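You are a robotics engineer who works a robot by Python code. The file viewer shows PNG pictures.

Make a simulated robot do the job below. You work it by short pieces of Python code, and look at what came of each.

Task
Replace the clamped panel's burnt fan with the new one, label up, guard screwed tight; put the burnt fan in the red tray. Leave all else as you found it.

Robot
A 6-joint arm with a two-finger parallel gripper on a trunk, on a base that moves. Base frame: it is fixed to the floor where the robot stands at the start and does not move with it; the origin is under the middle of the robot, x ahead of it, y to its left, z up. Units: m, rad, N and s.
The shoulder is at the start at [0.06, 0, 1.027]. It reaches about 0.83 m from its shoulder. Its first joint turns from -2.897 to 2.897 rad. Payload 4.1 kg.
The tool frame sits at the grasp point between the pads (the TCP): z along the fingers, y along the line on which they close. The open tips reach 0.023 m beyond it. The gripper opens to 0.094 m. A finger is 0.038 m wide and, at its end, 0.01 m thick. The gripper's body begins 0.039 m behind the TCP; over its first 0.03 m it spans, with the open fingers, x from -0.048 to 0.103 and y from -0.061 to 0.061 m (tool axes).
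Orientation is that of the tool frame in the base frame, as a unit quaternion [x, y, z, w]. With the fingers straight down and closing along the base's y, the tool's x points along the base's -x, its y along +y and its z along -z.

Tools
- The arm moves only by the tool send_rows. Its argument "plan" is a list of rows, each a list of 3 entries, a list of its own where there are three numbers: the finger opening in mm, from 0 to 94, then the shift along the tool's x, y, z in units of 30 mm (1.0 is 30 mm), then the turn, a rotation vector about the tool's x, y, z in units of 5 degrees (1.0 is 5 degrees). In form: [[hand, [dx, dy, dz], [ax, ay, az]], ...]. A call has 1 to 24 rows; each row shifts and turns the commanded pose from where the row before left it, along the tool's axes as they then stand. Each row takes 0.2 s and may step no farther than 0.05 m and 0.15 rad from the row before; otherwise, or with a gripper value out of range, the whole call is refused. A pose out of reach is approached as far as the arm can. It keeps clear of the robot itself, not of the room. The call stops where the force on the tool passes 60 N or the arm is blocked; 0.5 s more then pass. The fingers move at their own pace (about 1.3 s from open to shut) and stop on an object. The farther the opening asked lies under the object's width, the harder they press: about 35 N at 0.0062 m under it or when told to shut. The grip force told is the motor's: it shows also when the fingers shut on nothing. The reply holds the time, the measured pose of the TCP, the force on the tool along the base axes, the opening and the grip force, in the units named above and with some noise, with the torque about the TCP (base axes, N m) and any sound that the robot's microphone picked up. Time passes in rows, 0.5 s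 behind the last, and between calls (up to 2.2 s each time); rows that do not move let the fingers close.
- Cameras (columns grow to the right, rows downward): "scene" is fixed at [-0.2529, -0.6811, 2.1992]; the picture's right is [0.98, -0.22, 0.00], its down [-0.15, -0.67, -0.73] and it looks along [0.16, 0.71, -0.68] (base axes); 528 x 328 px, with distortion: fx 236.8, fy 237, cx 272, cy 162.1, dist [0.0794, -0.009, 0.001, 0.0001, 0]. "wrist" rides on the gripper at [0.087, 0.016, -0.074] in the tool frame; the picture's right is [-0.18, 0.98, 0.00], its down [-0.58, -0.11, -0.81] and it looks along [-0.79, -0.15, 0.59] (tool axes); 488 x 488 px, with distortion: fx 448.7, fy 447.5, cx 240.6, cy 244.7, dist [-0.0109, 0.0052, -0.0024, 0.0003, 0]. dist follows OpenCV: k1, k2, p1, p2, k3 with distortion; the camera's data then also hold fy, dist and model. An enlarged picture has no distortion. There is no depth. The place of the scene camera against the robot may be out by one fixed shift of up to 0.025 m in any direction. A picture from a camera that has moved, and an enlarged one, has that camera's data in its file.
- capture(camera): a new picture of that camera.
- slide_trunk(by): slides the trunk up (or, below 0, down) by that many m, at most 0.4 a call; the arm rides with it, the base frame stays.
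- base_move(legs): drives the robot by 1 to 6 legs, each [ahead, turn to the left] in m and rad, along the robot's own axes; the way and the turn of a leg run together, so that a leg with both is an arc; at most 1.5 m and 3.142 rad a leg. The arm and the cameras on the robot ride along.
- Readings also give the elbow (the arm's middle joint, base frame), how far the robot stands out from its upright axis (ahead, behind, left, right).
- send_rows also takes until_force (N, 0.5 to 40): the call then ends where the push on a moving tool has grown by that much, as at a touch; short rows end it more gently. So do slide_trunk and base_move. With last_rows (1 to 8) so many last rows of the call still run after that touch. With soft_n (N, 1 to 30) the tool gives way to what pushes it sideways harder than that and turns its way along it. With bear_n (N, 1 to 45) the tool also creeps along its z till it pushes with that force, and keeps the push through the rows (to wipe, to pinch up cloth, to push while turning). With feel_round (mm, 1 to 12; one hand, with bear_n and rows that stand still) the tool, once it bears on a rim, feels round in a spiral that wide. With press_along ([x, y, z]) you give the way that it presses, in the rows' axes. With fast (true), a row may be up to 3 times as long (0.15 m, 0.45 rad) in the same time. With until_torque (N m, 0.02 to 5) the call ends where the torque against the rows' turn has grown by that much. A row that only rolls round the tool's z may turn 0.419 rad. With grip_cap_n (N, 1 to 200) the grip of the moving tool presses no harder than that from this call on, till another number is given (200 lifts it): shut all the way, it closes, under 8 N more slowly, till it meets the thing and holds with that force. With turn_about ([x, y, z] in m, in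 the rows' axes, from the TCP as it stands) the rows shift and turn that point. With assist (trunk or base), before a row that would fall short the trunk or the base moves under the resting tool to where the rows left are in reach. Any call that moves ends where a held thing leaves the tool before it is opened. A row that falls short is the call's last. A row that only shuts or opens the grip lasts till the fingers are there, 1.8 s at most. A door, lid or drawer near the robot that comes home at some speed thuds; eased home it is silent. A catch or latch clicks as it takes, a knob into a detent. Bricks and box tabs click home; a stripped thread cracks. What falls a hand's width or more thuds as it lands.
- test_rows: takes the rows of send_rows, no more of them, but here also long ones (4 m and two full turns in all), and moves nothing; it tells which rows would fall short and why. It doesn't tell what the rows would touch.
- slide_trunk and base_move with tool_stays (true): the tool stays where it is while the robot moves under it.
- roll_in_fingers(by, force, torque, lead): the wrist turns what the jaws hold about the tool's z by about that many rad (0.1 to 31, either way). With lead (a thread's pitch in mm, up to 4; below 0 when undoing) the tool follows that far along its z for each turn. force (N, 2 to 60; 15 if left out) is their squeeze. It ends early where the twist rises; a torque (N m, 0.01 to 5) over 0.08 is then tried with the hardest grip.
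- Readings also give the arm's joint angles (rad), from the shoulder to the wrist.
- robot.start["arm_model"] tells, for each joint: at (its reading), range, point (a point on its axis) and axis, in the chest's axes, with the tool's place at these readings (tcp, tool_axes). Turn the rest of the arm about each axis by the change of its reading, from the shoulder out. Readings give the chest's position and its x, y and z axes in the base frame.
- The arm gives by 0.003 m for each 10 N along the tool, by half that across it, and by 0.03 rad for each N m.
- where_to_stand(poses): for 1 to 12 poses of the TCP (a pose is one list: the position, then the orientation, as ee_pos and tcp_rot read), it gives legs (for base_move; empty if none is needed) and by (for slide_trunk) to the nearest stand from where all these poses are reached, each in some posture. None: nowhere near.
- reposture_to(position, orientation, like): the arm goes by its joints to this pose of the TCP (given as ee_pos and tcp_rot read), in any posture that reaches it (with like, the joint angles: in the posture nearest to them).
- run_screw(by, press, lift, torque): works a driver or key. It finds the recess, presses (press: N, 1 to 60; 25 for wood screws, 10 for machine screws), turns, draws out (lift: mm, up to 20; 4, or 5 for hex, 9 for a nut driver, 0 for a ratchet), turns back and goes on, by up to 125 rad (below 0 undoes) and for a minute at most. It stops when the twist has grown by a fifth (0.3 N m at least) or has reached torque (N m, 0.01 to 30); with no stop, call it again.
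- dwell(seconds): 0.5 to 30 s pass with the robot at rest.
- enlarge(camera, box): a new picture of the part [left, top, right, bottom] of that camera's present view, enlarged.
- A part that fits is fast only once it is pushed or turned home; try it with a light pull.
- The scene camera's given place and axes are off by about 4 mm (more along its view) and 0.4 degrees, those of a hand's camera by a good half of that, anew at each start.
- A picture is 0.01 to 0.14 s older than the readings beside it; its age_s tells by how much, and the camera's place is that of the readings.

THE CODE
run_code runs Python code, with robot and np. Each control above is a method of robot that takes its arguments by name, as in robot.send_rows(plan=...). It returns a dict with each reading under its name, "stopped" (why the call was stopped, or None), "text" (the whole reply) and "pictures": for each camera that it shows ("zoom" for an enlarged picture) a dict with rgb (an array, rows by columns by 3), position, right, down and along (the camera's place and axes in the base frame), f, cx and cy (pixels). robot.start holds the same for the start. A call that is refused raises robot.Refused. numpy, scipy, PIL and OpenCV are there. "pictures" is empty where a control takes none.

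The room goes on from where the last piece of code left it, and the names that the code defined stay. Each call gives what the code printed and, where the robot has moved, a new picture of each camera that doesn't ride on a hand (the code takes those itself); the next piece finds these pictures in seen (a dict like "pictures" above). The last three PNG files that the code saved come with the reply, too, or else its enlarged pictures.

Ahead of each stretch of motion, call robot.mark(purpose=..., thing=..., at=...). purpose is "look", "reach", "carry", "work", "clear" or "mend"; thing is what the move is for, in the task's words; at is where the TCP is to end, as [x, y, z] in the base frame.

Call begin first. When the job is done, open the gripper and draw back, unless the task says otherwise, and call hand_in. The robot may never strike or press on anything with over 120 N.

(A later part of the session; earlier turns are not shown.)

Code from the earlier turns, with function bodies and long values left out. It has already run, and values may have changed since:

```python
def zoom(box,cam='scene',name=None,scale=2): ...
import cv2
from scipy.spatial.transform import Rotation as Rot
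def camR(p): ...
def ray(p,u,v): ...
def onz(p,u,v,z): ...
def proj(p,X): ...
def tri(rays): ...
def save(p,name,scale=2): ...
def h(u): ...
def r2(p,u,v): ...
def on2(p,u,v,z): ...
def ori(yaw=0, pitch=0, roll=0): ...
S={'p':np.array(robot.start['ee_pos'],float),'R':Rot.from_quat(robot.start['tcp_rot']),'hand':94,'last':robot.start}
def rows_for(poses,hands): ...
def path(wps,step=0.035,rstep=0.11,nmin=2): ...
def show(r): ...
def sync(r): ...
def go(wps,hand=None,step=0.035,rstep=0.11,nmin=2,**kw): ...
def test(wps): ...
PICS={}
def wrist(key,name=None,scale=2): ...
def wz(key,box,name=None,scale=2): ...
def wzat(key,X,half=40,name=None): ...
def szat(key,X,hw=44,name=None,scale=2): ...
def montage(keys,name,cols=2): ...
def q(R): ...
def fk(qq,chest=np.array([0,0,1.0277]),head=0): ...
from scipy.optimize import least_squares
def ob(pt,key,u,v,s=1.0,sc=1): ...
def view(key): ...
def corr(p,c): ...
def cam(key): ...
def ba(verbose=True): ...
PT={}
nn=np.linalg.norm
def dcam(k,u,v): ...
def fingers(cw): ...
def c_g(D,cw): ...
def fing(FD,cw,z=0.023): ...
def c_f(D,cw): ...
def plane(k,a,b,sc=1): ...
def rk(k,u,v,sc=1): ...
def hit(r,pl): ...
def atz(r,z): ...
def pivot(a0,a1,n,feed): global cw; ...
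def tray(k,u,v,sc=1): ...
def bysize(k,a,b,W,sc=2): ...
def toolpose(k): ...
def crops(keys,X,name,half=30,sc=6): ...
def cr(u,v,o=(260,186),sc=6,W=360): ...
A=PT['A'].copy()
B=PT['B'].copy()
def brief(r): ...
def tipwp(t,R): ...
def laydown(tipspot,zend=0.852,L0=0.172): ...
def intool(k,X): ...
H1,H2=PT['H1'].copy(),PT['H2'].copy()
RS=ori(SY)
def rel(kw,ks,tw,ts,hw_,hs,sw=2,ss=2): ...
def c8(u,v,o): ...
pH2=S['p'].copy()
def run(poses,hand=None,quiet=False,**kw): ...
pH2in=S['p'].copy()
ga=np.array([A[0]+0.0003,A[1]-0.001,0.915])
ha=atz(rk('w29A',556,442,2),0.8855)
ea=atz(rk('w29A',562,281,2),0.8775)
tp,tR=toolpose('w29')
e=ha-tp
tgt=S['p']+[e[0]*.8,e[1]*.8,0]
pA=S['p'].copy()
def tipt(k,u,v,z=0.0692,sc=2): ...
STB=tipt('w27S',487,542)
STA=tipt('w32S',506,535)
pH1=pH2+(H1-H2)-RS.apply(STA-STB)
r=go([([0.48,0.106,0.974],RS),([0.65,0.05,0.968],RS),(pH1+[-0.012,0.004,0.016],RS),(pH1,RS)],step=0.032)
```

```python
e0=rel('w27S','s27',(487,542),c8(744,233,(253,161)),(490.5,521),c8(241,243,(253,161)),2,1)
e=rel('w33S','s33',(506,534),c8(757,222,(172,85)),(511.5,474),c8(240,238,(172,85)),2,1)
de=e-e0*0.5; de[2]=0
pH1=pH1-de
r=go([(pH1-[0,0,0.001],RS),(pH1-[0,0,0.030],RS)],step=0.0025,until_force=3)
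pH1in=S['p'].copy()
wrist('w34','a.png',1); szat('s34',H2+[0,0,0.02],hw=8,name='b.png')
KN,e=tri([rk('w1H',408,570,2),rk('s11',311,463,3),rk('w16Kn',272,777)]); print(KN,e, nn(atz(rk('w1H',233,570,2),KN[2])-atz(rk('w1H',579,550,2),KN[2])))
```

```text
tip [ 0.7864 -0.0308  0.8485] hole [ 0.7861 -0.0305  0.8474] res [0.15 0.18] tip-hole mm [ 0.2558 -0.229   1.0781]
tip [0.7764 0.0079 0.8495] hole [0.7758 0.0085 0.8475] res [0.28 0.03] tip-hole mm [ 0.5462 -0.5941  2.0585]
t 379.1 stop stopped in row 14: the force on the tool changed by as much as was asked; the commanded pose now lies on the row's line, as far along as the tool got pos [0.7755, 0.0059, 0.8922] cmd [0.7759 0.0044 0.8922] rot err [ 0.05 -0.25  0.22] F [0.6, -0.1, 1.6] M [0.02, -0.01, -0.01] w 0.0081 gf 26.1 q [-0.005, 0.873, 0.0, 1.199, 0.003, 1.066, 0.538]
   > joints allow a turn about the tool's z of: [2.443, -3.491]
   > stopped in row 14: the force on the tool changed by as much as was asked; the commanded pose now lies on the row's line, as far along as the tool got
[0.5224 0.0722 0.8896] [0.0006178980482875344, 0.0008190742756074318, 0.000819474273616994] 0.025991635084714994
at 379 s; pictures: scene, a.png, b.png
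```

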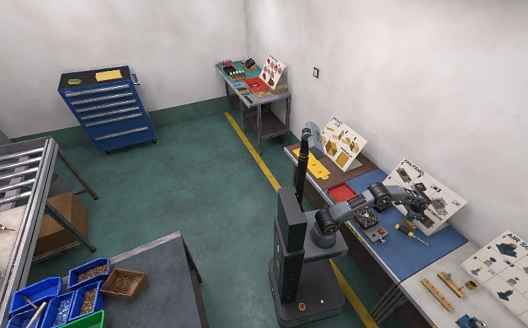

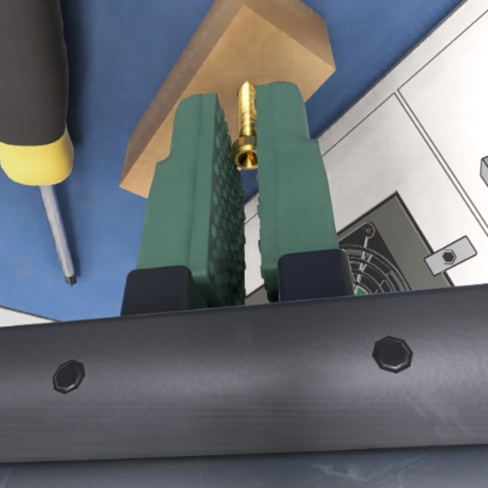

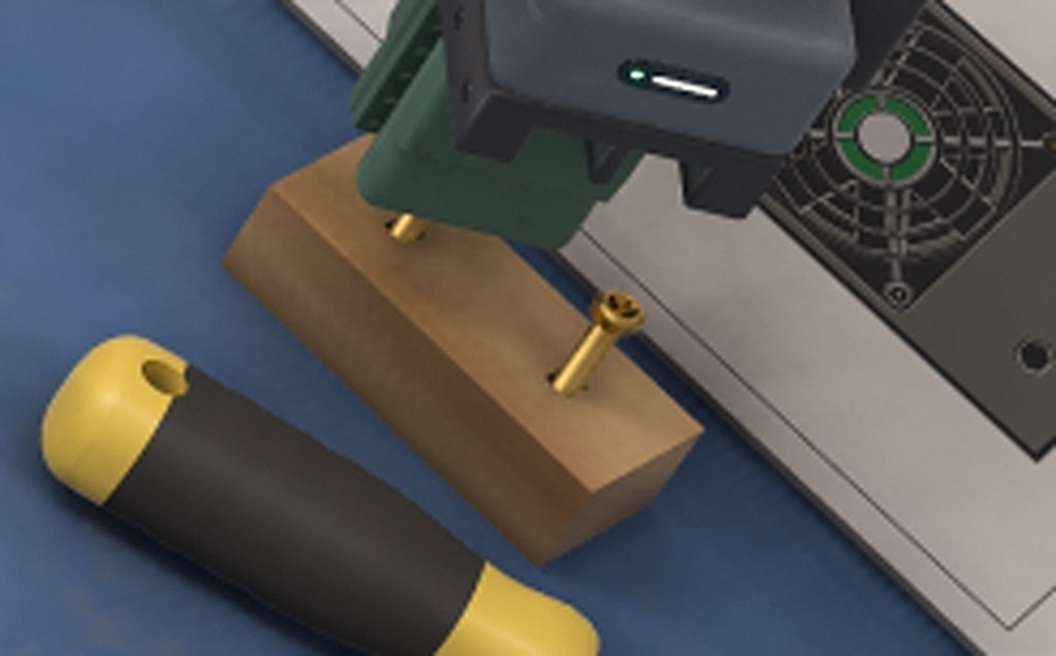

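```python
robot.mark(purpose='clear',thing='near guard screw',at=(pH1in+[0,0,0.025]).tolist())
r=run([(pH1in,RS)],hand=18,quiet=True)
FC=(PT['A']+PT['B']+PT['C']+PT['D'])/4; print(FC)
gk=np.array([FC[0]+0.0012,FC[1]-0.0008,0.9045])
robot.mark(purpose='reach',thing='guard',at=gk.tolist())
ps=path([(pH1in+[-0.003,0.001,0.025],RS),([0.68,0.03,0.942],RS),(gk+[0.012,-0.003,0.03],RS),(gk+[0,0,0.012],RS),(gk,RS)],step=0.028)
r=run(ps,hand=[18,18]+[40]*(len(ps)-2))
wrist('w35','a.png'); szat('s35',FC,hw=16,name='b.png')
```

```text
[0.5209 0.0719 0.8797]
t 383.0 stop None pos [0.5214, 0.073, 0.903] cmd [0.5221 0.0711 0.9045] rot err [ 0.05 -0.25  0.22] F [-0.9, 0.4, 0.1] M [0.03, 0.03, 0.01] w 0.0396 gf 0.0 q [-0.215, 0.194, 0.0, 2.297, 0.003, 0.646, 0.747]
   > joints allow a turn about the tool's z of: [2.269, -3.665]
at 383 s; pictures: scene, a.png, b.png
```

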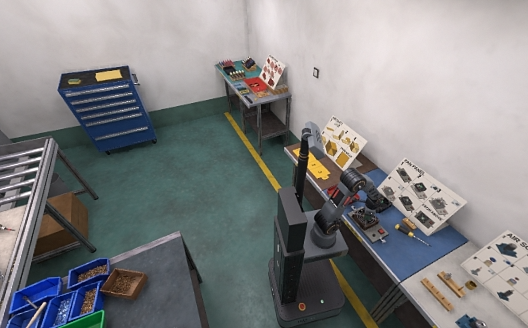

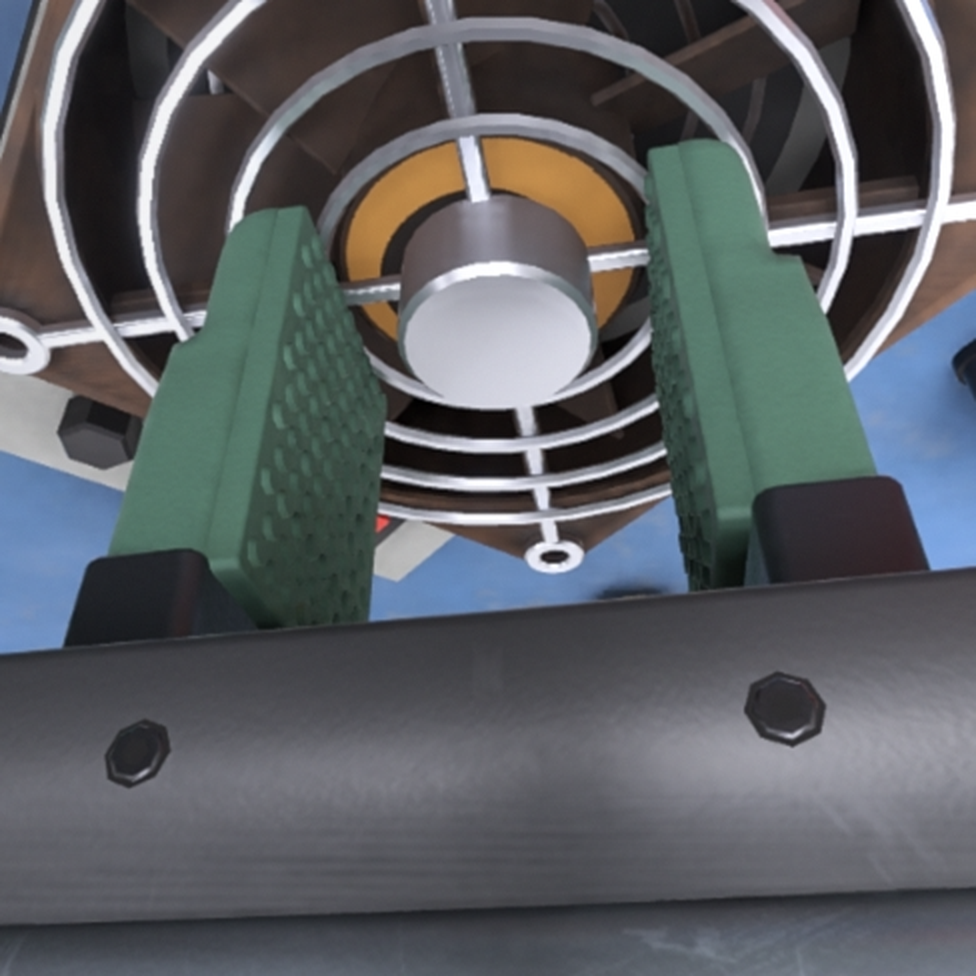

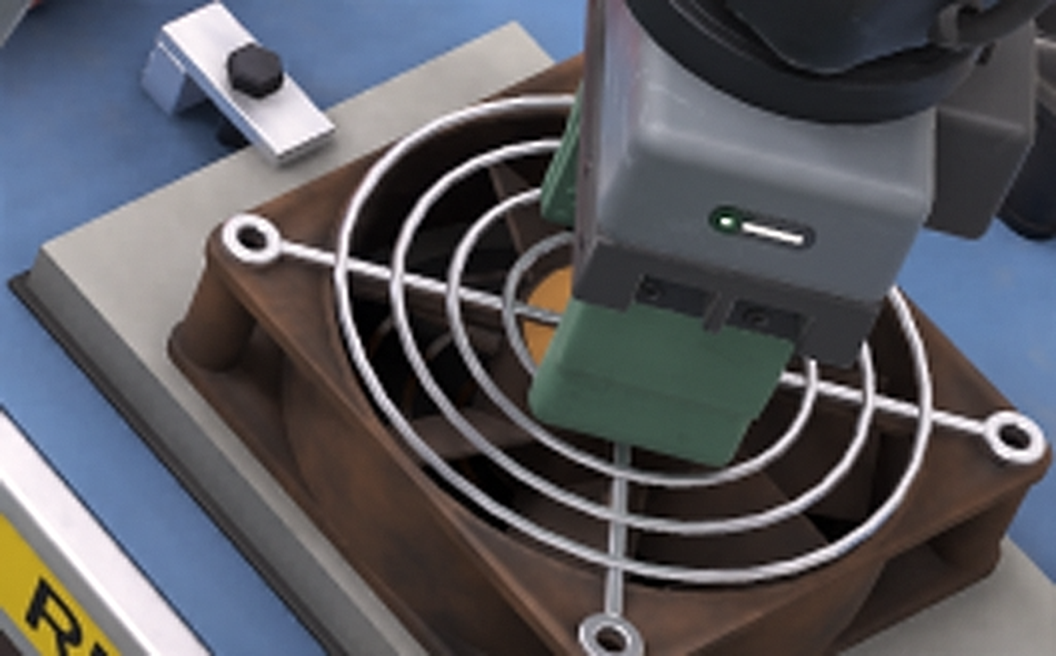

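```python
r=run([(gk,RS)],hand=0,grip_cap_n=200)
wrist('w36'); szat('s36',FC,hw=16)
GP=np.array([0.66,-0.185,0.8505])
robot.mark(purpose='carry',thing='guard to the mat',at=GP.tolist())
if 0.022<r['grip_width']<0.028:
    r=go([(gk+[0.001,-0.002,0.022],RS),([0.59,-0.06,0.925],RS),(GP+[-0.004,0.008,0.035],RS),(GP+[0,0,0.005],RS)],step=0.026)
    r=go([(GP-[0,0,0.003],RS)],step=0.002,until_force=3)
wrist('w37','a.png',1); szat('s37',[0.6,-0.05,0.84],hw=40,name='b.png')
```

```text
t 383.9 stop None pos [0.5213, 0.073, 0.9029] cmd [0.5221 0.0711 0.9045] rot err [ 0.05 -0.25  0.22] F [0.2, -0.5, -0.1] M [-0.03, 0.01, 0.01] w 0.0244 gf 34.7 q [-0.216, 0.194, 0.0, 2.297, 0.003, 0.646, 0.747]
   > mean force: [-0.16, -0.1, -0.01]
   > joints allow a turn about the tool's z of: [2.269, -3.665]
t 387.3 stop None pos [0.6605, -0.1845, 0.8554] cmd [ 0.66   -0.185   0.8555] rot err [ 0.05 -0.25  0.22] F [-0.4, 0.3, -0.2] M [0.03, -0.01, 0.01] w 0.0244 gf 34.5 q [0.386, 0.703, 0.0, 1.641, 0.005, 0.794, 0.145]
   > joints allow a turn about the tool's z of: [2.793, -3.142]
t 389.3 stop stopped in row 6: the force on the tool changed by as much as was asked; the commanded pose now lies on the row's line, as far along as the tool got pos [0.6612, -0.1834, 0.8488] cmd [ 0.66   -0.185   0.8488] rot err [ 0.05 -0.25  0.22] F [-0.4, 0.6, 0.1] M [-0.05, 0.01, 0.0] w 0.0244 gf 35.0 q [0.386, 0.716, 0.0, 1.641, 0.005, 0.782, 0.145]
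   > joints allow a turn about the tool's z of: [2.793, -3.142]
   > stopped in row 6: the force on the tool changed by as much as was asked; the commanded pose now lies on the row's line, as far along as the tool got
at 389 s; pictures: scene, a.png, b.png
```

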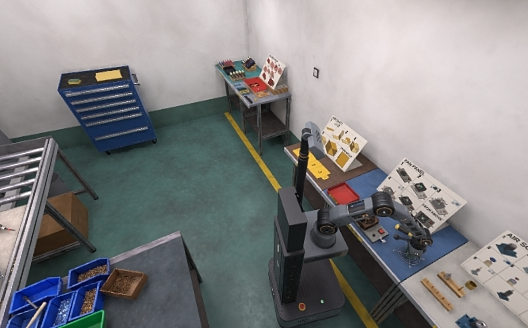

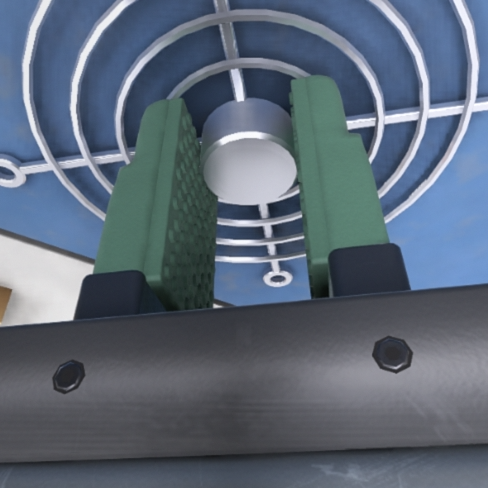

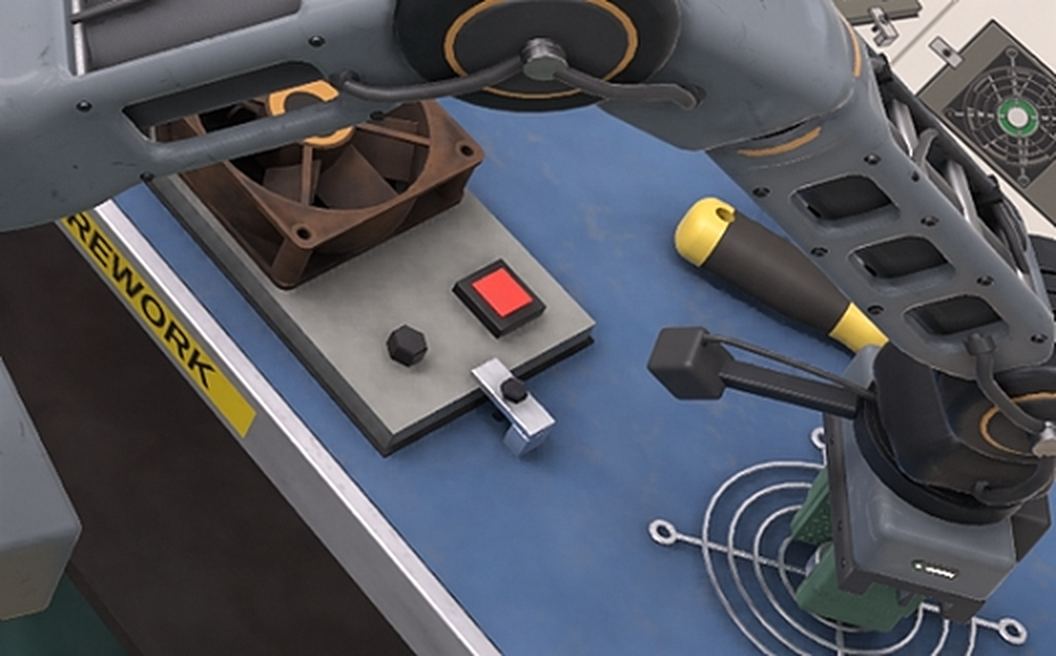

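```python
GPin=S['p'].copy()
szat('s37T',[0.50,0.31,0.84],hw=20,name='a.png')
NC=PT['NC']
X,e=tri([rk('w2N',182,816),rk('s1fan',1147,692,3),rk('w15F',251,365,2)]); print('blade',X,e,nn((X-NC)[:2]))
X,e=tri([rk('w6N2',793,577),rk('s1fan',1100,432,3),rk('w15F',235,601,2)]); print('blade',X,e,nn((X-NC)[:2]))
X,e=tri([rk('w6N2',569,742),rk('s1fan',868,638,3),rk('w15F',514,460,2)]); print('blade root',X,e,nn((X-NC)[:2]))
for uv in [(420,590),(530,506)]: print('hub r',nn((atz(rk('w15F',*uv,2),0.8585)-NC)[:2]))
print('strut',nn(atz(rk('w15N',663,390),0.857)-atz(rk('w15N',693,398),0.857)))
```

```text
blade [0.7257 0.1425 0.8483] [0.0006024039807475538, 0.0004126714069412736, 0.0005665830235715736] 0.05456135774445192
blade [0.7443 0.1858 0.8493] [0.00024305496754481776, 0.0004649400908282606, 0.0004940766758108274] 0.056033698823252535
blade root [0.6914 0.1597 0.8491] [0.00033911166783660775, 0.0004058141874204001, 0.0005789084868867756] 0.022852225529480623
hub r 0.021090827587904804
hub r 0.02086433908704508
strut 0.003397122559880963
at 389 s; pictures: a.png
```

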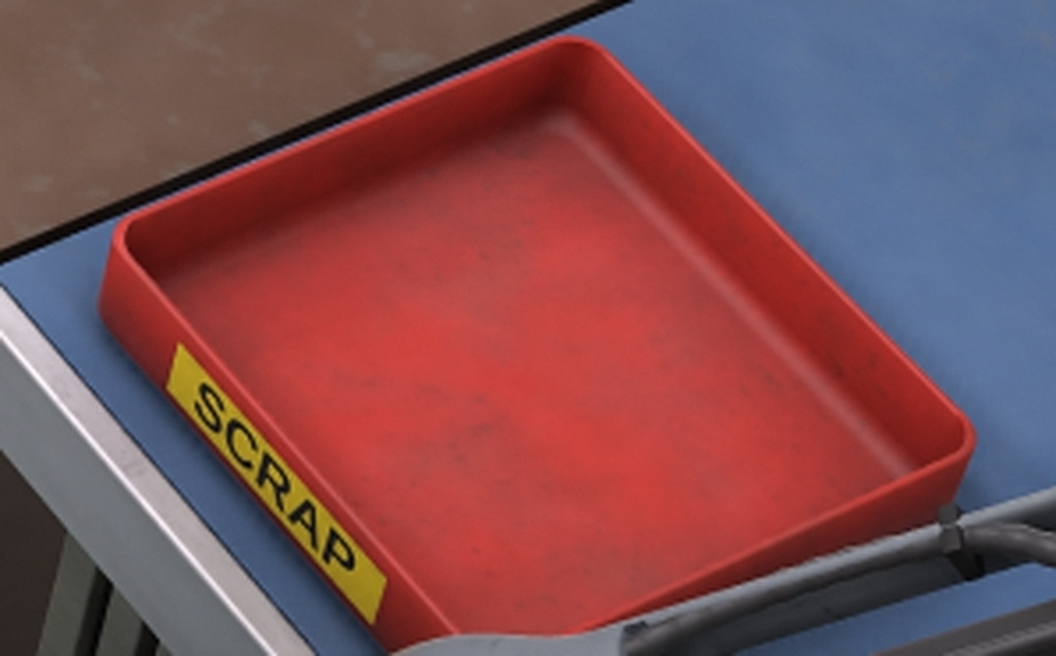

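```python
X,e=tri([rk('s16',250,285,3),rk('w15T',887,598)]); print(X,e)
TC=[atz(rk('s37T',u,v,2),X[2]) for u,v in [(105,225),(580,28),(982,442)]]+[atz(rk('s16',245,303,3),X[2])]
print(TC,nn(TC[0]-TC[1]),nn(TC[1]-TC[2]),np.degrees(np.arctan2(*(TC[1]-TC[0])[1::-1])))
TRAY=np.mean(TC,0); print(TRAY)
FY=np.degrees(np.arctan2(*((PT['B']+PT['D'])-(PT['A']+PT['C']))[1::-1])); print(FY)
RF=ori(FY)
robot.mark(purpose='clear',thing='guard',at=(GPin+[0,0,0.04]).tolist())
r=run([(GPin,RS)],hand=40,quiet=True)
gf=np.array([FC[0]+0.0008,FC[1]-0.0013,0.8745+0.023+0.006])
robot.mark(purpose='reach',thing='burnt fan',at=(gf-[0,0,0.014]).tolist())
r=go([(GPin+[-0.004,0.008,0.04],ori(-28)),([0.58,-0.05,0.925],ori(-6)),(gf+[0.003,-0.008,0.018],ori(FY-1)),(gf,RF)],hand=60,step=0.03)
wrist('w38','a.png'); szat('s38',FC,hw=17,name='b.png')
wzat('w38B',[B[0],B[1],0.8745]); wzat('w38D',[PT['D'][0],PT['D'][1],0.8745]); montage(['w38B','w38D'],'c.png')
```

```text
[0.4144 0.1986 0.8556] [0.00034316348069470193, 0.0003431634806944652]
[array([0.3727, 0.3593, 0.8556]), array([0.533 , 0.3998, 0.8556]), array([0.5736, 0.2374, 0.8556]), array([0.4122, 0.1954, 0.8556])] 0.16534707877698318 0.1673344030904545 14.16240709371703
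[0.4729 0.298  0.8556]
14.33617950967935
t 393.1 stop None pos [0.5214, 0.0712, 0.902] cmd [0.5217 0.0706 0.9035] rot err [ 0.16 -0.33  0.03] F [-0.3, 0.3, -0.3] M [0.01, -0.02, 0.02] w 0.0593 gf 0.0 q [-0.213, 0.192, 0.0, 2.3, 0.003, 0.641, -0.038]
   > joints allow a turn about the tool's z of: [2.967, -2.967]
at 393 s; pictures: scene, a.png, b.png, c.png
```

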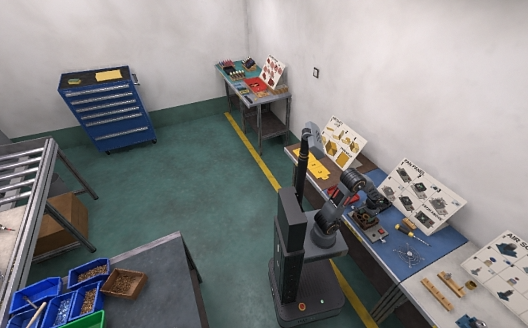

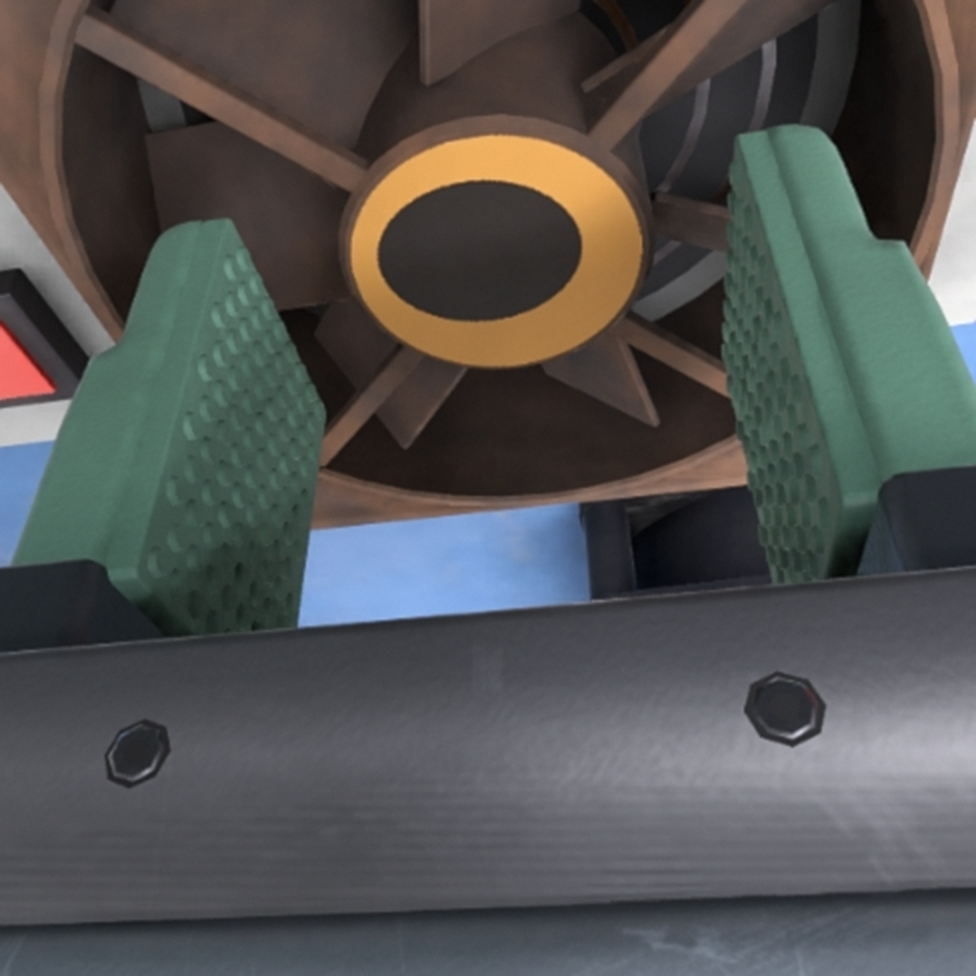

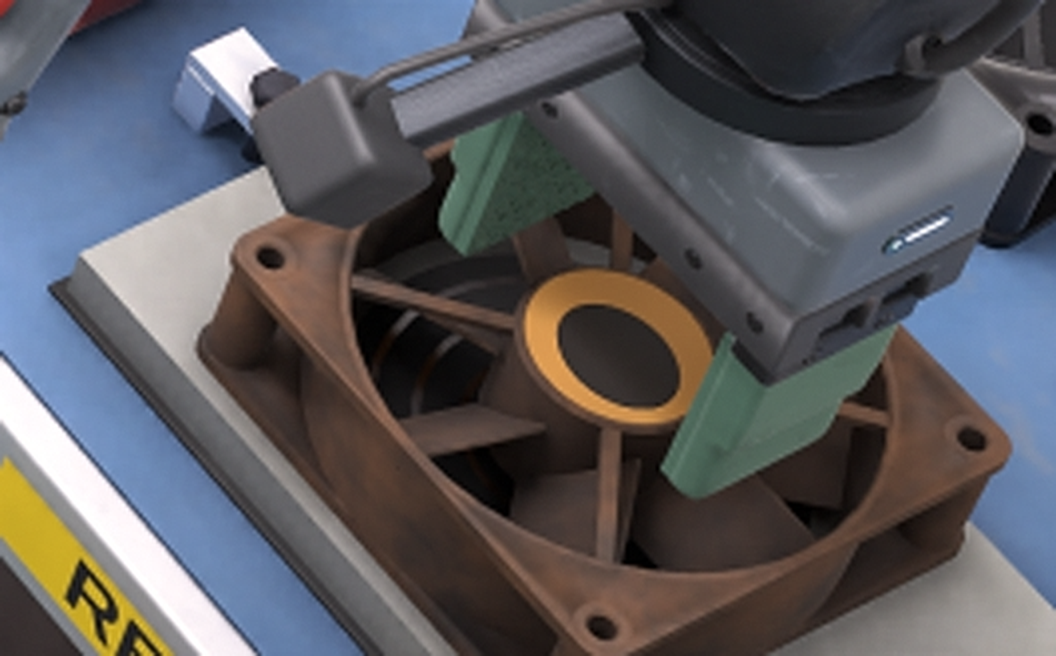

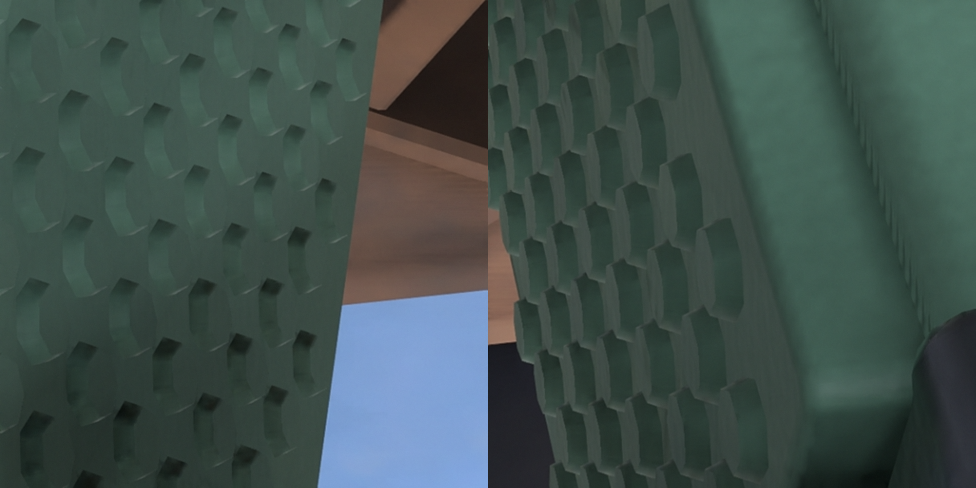

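```python
def blob_center(k,mask,z):
    cs,_=cv2.findContours(mask.astype(np.uint8),cv2.RETR_EXTERNAL,cv2.CHAIN_APPROX_NONE); c=max(cs,key=cv2.contourArea)[:,0]
    c=cv2.convexHull(c)[:,0]; cm=cam(k)
    P=np.array([onz(cm,u,v,z)[:2] for u,v in c])
    s=least_squares(lambda x:nn(P-x[:2],axis=1)-x[2],np.r_[P.mean(0),0.02],loss='soft_l1',f_scale=0.0002); return s.x
hsv=cv2.cvtColor(PICS['w38']['rgb'],cv2.COLOR_RGB2HSV)
m=(hsv[...,0]>10)&(hsv[...,0]<25)&(hsv[...,1]>110)&(hsv[...,2]>130)
c=blob_center('w38',m,0.8755); print(c,intool('w38',[c[0],c[1],0.8755]))
for uv in [(271,257),(971,437),(602,626)]: print(atz(rk('s38',*uv,2),0.8748))
g2=gf.copy(); g2[2]=0.891
r=go([(g2,RF)],step=0.004,until_force=3)
gfin=S['p'].copy()
r=run([(gfin,RF)]*2,hand=0)
wrist('w39','a.png'); szat('s39',FC,hw=17,name='b.png')
```

```text
[0.5213 0.0707 0.02  ] [0.0007 0.0001 0.0281]
[0.457  0.11   0.8748]
[0.5847 0.0341 0.8748]
[0.4829 0.0081 0.8748]
t 394.4 stop None pos [0.5207, 0.0716, 0.8915] cmd [0.5217 0.0706 0.891 ] rot err [ 0.27 -0.31  0.03] F [0.3, -0.7, 0.1] M [0.02, -0.01, -0.02] w 0.0593 gf 0.0 q [-0.213, 0.225, 0.0, 2.306, 0.005, 0.604, -0.038]
   > joints allow a turn about the tool's z of: [2.967, -2.967]
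t 396.1 stop None pos [0.5204, 0.0717, 0.8915] cmd [0.5217 0.0706 0.891 ] rot err [ 0.27 -0.31  0.03] F [-1.1, -1.3, 3.8] M [-0.45, -0.11, -0.07] w 0.0434 gf 34.7 q [-0.213, 0.225, 0.0, 2.307, 0.005, 0.604, -0.038]
   > mean force: [-0.02, 0.03, 0.23]
   > joints allow a turn about the tool's z of: [2.967, -2.967]
at 396 s; pictures: scene, a.png, b.png
```

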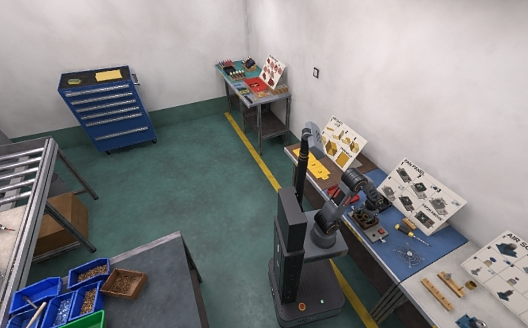

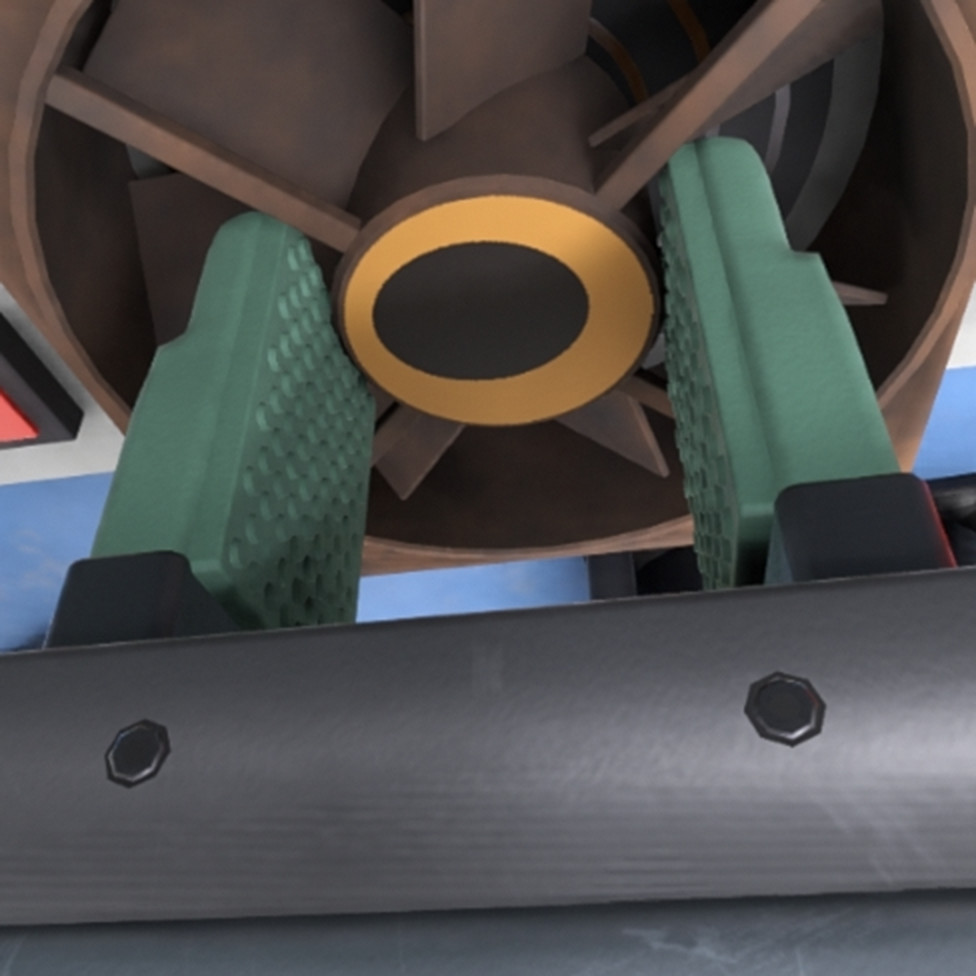

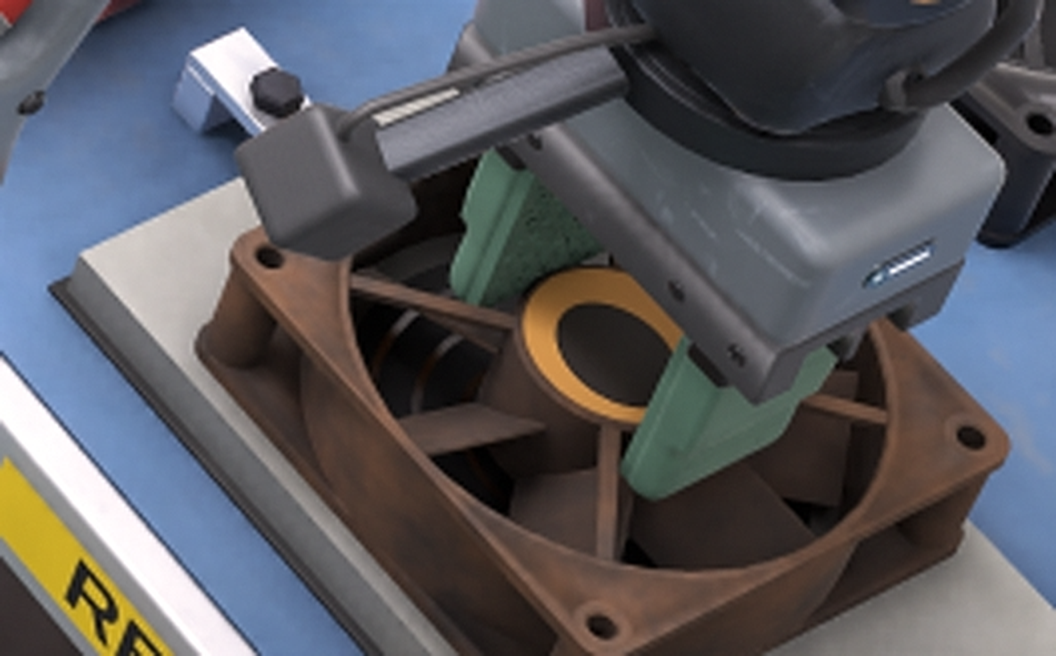

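```python
robot.mark(purpose='carry',thing='burnt fan to the red tray',at=[TRAY[0],TRAY[1],0.878])
r=go([(gfin+[0,0,0.03],RF)],step=0.005,until_force=15)
wrist('w40','a.png'); szat('s40',FC,hw=17,name='b.png')
```

```text
t 398.0 stop None pos [0.5209, 0.0711, 0.922] cmd [0.5217 0.0706 0.921 ] rot err [ 0.27 -0.31  0.03] F [0.1, 0.3, -1.3] M [-0.01, 0.0, -0.01] w 0.0434 gf 34.9 q [-0.213, 0.148, 0.0, 2.288, 0.005, 0.7, -0.037]
   > joints allow a turn about the tool's z of: [2.967, -2.967]
at 398 s; pictures: scene, a.png, b.png
```

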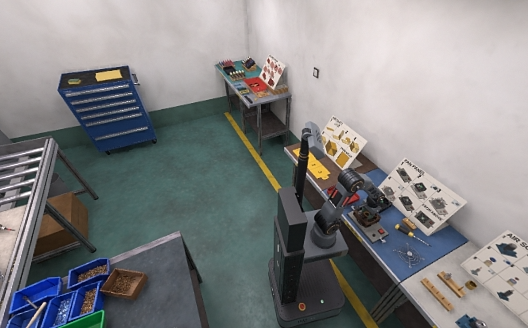

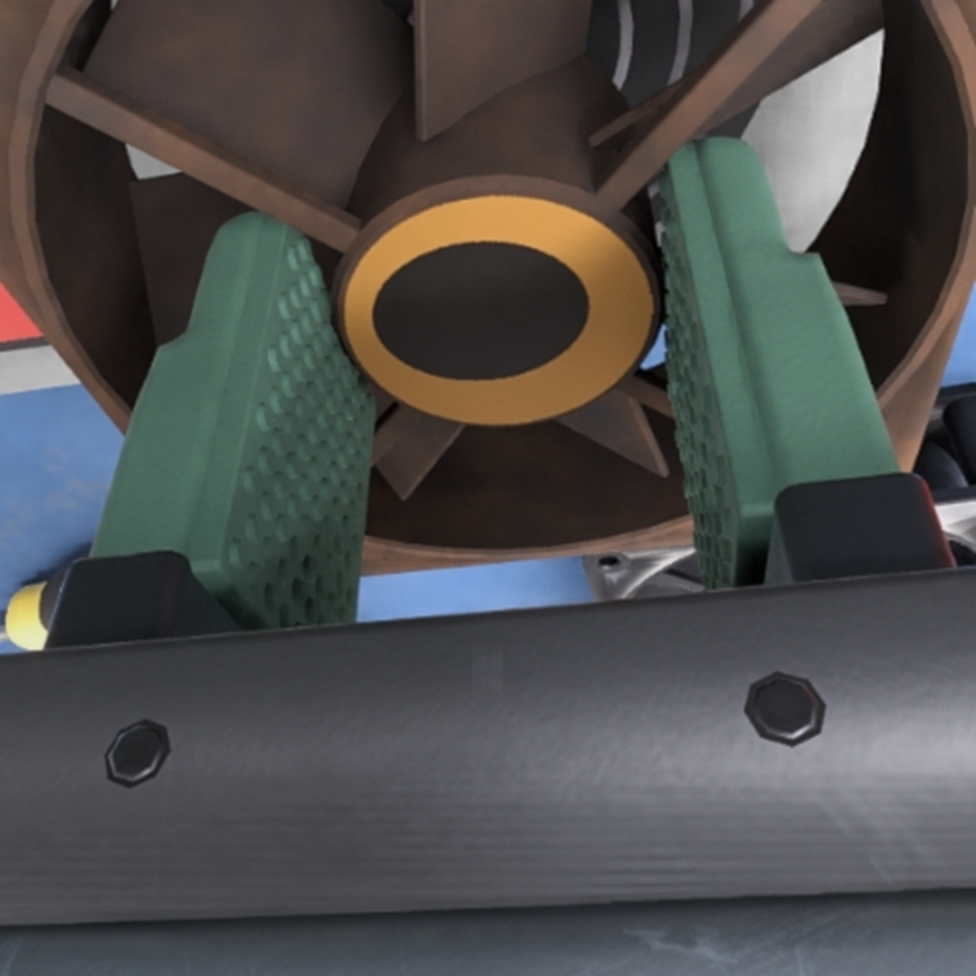

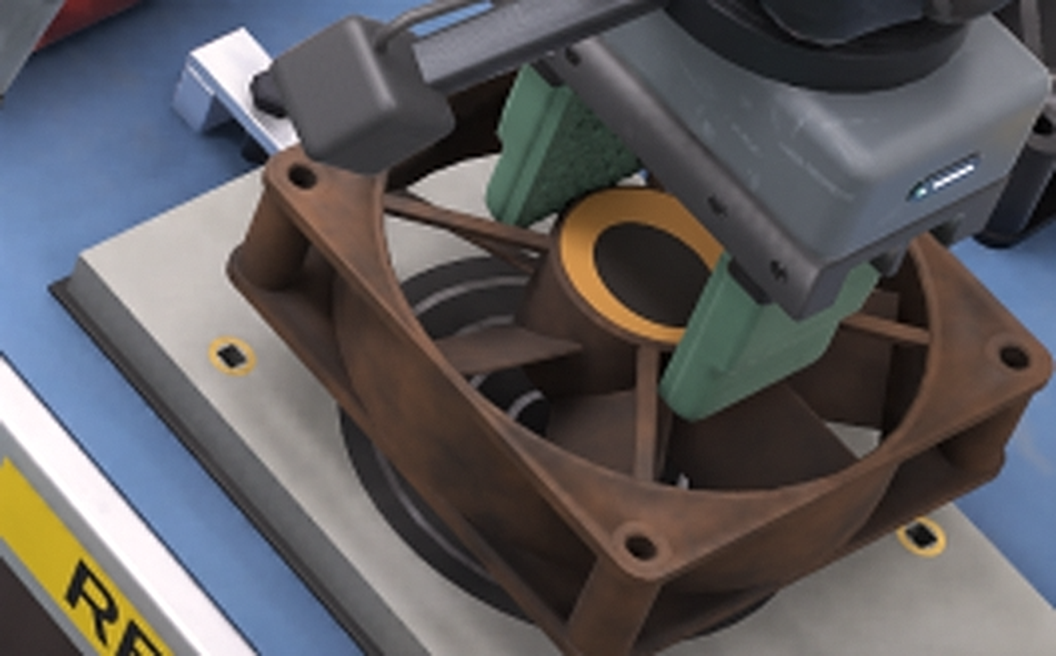

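```python
tq=np.array([TRAY[0]+0.001,TRAY[1]-0.001,0.8775])
r=go([(gfin+[-0.004,0.02,0.046],RF),(tq+[0.004,-0.02,0.056],RF),(tq+[0,0,0.04],RF)],step=0.028)
szat('s41T',[0.50,0.31,0.84],hw=24)
r=go([(tq-[0,0,0.006],RF)],step=0.005,until_force=4)
wrist('w42','a.png',1); szat('s42T',[0.50,0.31,0.84],hw=24); montage(['s41T','s42T'],'c.png'); szat('s42',[FC[0],FC[1],0.8365],hw=16,name='b.png',scale=3)
```

```text
t 400.5 stop None pos [0.4747, 0.2974, 0.9184] cmd [0.4739 0.297  0.9175] rot err [ 0.27 -0.31  0.03] F [0.3, 0.0, -1.9] M [0.01, 0.02, -0.01] w 0.0434 gf 35.0 q [-0.824, 0.344, 0.0, 2.016, -0.002, 0.775, 0.578]
   > joints allow a turn about the tool's z of: [2.443, -3.491]
t 403.0 stop stopped in row 10: the force on the tool changed by as much as was asked; the commanded pose now lies on the row's line, as far along as the tool got pos [0.4726, 0.2966, 0.8788] cmd [0.4739 0.297  0.8788] rot err [ 0.27 -0.31  0.03] F [0.0, 0.8, -2.0] M [-0.02, -0.06, -0.02] w 0.0434 gf 34.2 q [-0.826, 0.428, 0.0, 2.037, -0.002, 0.668, 0.579]
   > joints allow a turn about the tool's z of: [2.443, -3.491]
   > stopped in row 10: the force on the tool changed by as much as was asked; the commanded pose now lies on the row's line, as far along as the tool got
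at 403 s; pictures: scene, a.png, c.png, b.png
```

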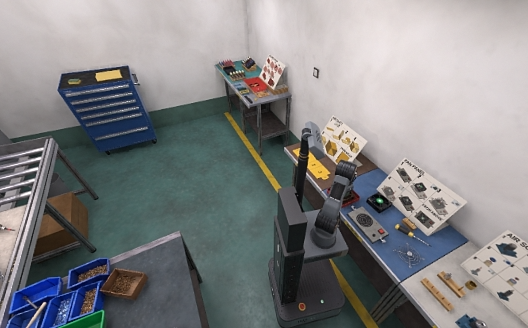

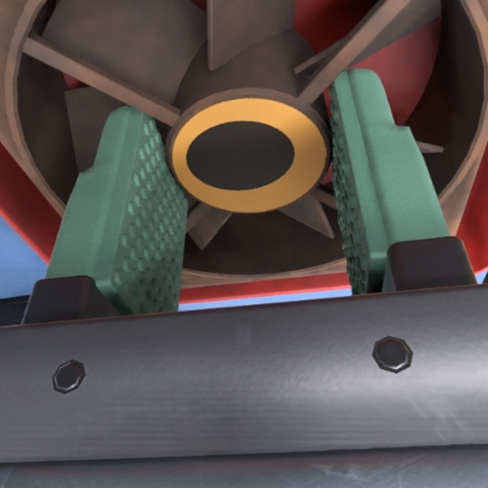

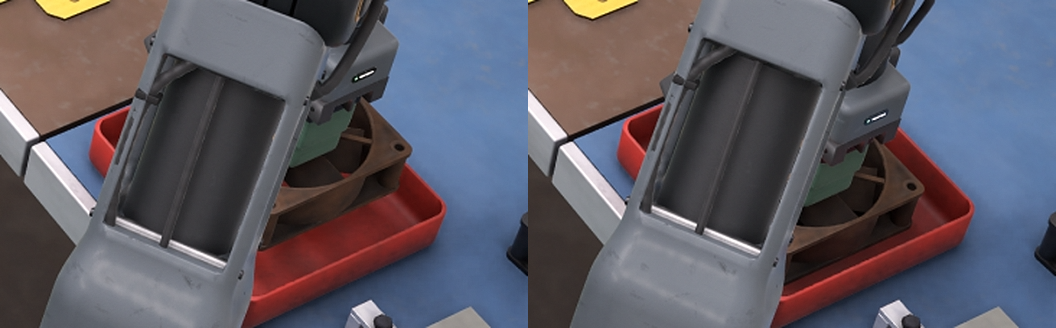

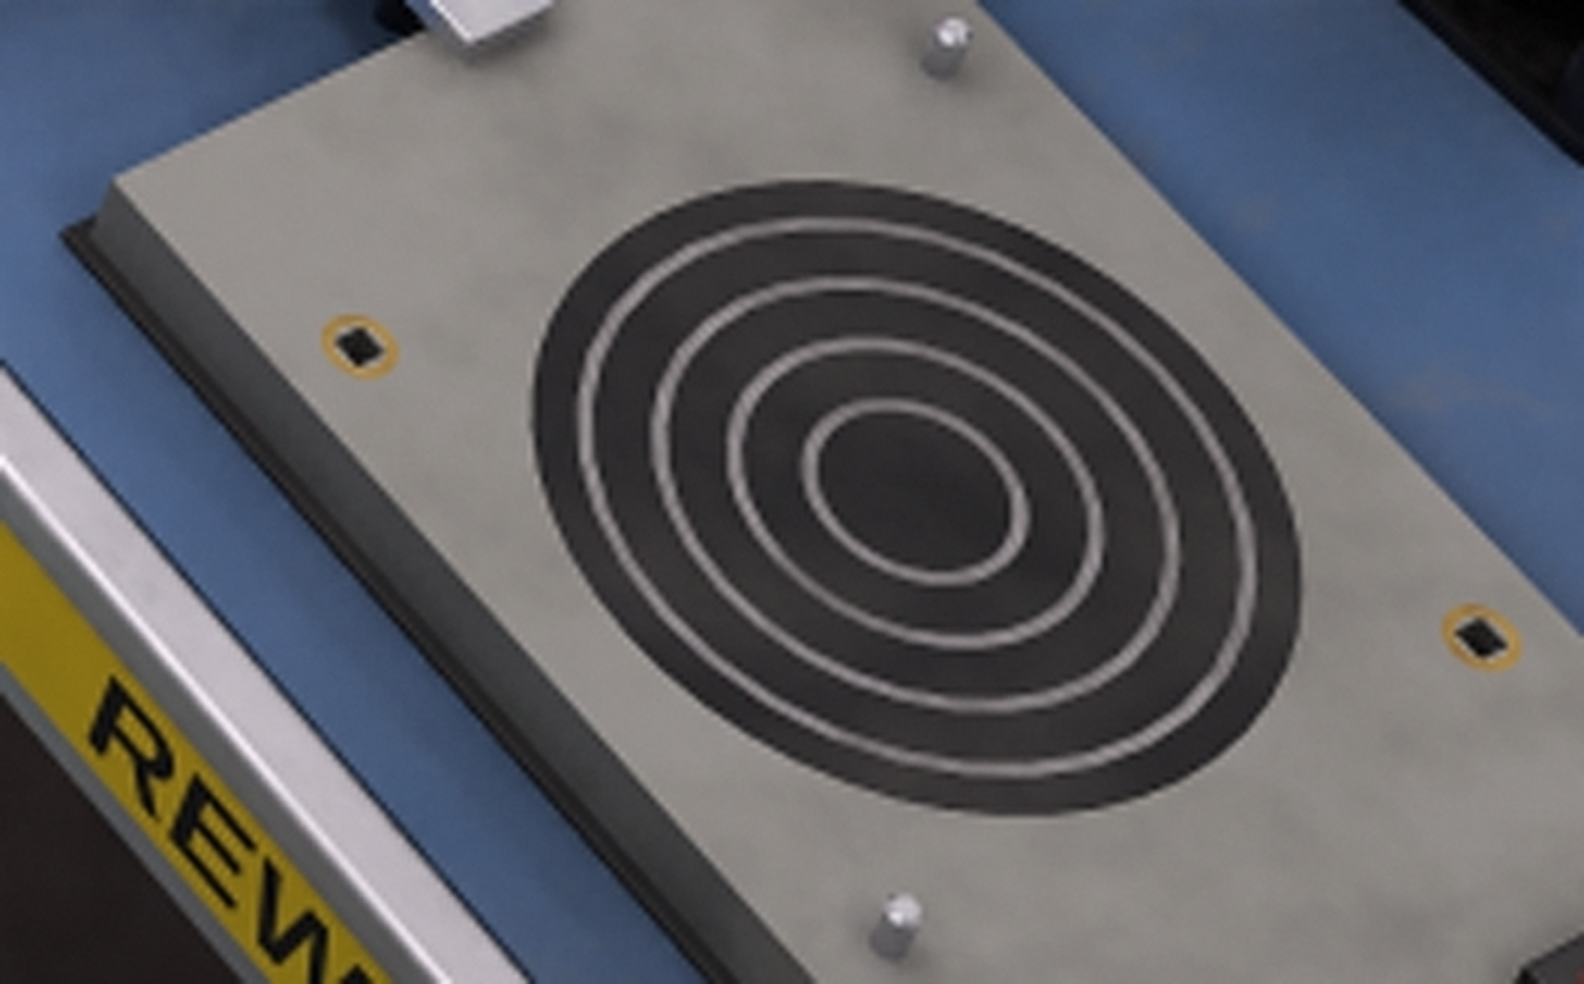

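```python
tin=S['p'].copy()
robot.mark(purpose='clear',thing='burnt fan',at=(tin+[0,0,0.035]).tolist())
r=run([(tin,RF)],hand=60,quiet=True)
NCC=(PT['N2']+PT['N4'])/2; NY=(np.degrees(np.arctan2(*(PT['N2']-PT['N1'])[1::-1]))+np.degrees(np.arctan2(*(PT['N4']-PT['N1'])[1::-1]))-90)/2; print(NCC,NY)
RN=ori(NY); gn=np.array([NCC[0]+0.0007,NCC[1]-0.002,0.9035-0.016])
robot.mark(purpose='reach',thing='new fan',at=(gn-[0,0,0.0125]).tolist())
r=go([(tin+[0.001,0,0.028],RF),([0.58,0.24,0.922],ori(16)),(gn+[-0.008,0.004,0.018],RN),(gn,RN)],step=0.028)
wrist('w43','a.png'); szat('s43',NCC,hw=18,name='b.png')
def green(k):
    hsv=cv2.cvtColor(PICS[k]['rgb'],cv2.COLOR_RGB2HSV); return (hsv[...,0]>60)&(hsv[...,0]<85)&(hsv[...,1]>125)&(hsv[...,2]>140)
c=blob_center('w43',green('w43'),0.8595); print(c,intool('w43',[c[0],c[1],0.8595]))
for uv in [(360,346),(1481,637),(893,942),(941,63),(915,492)]: print(atz(rk('s42',*uv,3),0.8367))
```

```text
[0.6886 0.1827 0.8583] 18.21348075049505
t 406.7 stop None pos [0.6886, 0.183, 0.8897] cmd [0.6893 0.1807 0.8875] rot err [ 0.13 -0.1   0.2 ] F [-0.4, 0.0, 0.0] M [-0.05, 0.0, -0.02] w 0.0603 gf 0.1 q [-0.353, 0.71, 0.0, 1.508, 0.003, 0.922, 0.031]
   > joints allow a turn about the tool's z of: [2.967, -2.967]
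[0.6877 0.1823 0.0198] [ 0.0018 -0.0003  0.0301]
[0.4571 0.1101 0.8367]
[0.5849 0.0343 0.8367]
[0.4838 0.0083 0.8367]
[0.5593 0.1364 0.8367]
[0.5209 0.0719 0.8367]
at 407 s; pictures: scene, a.png, b.png
```

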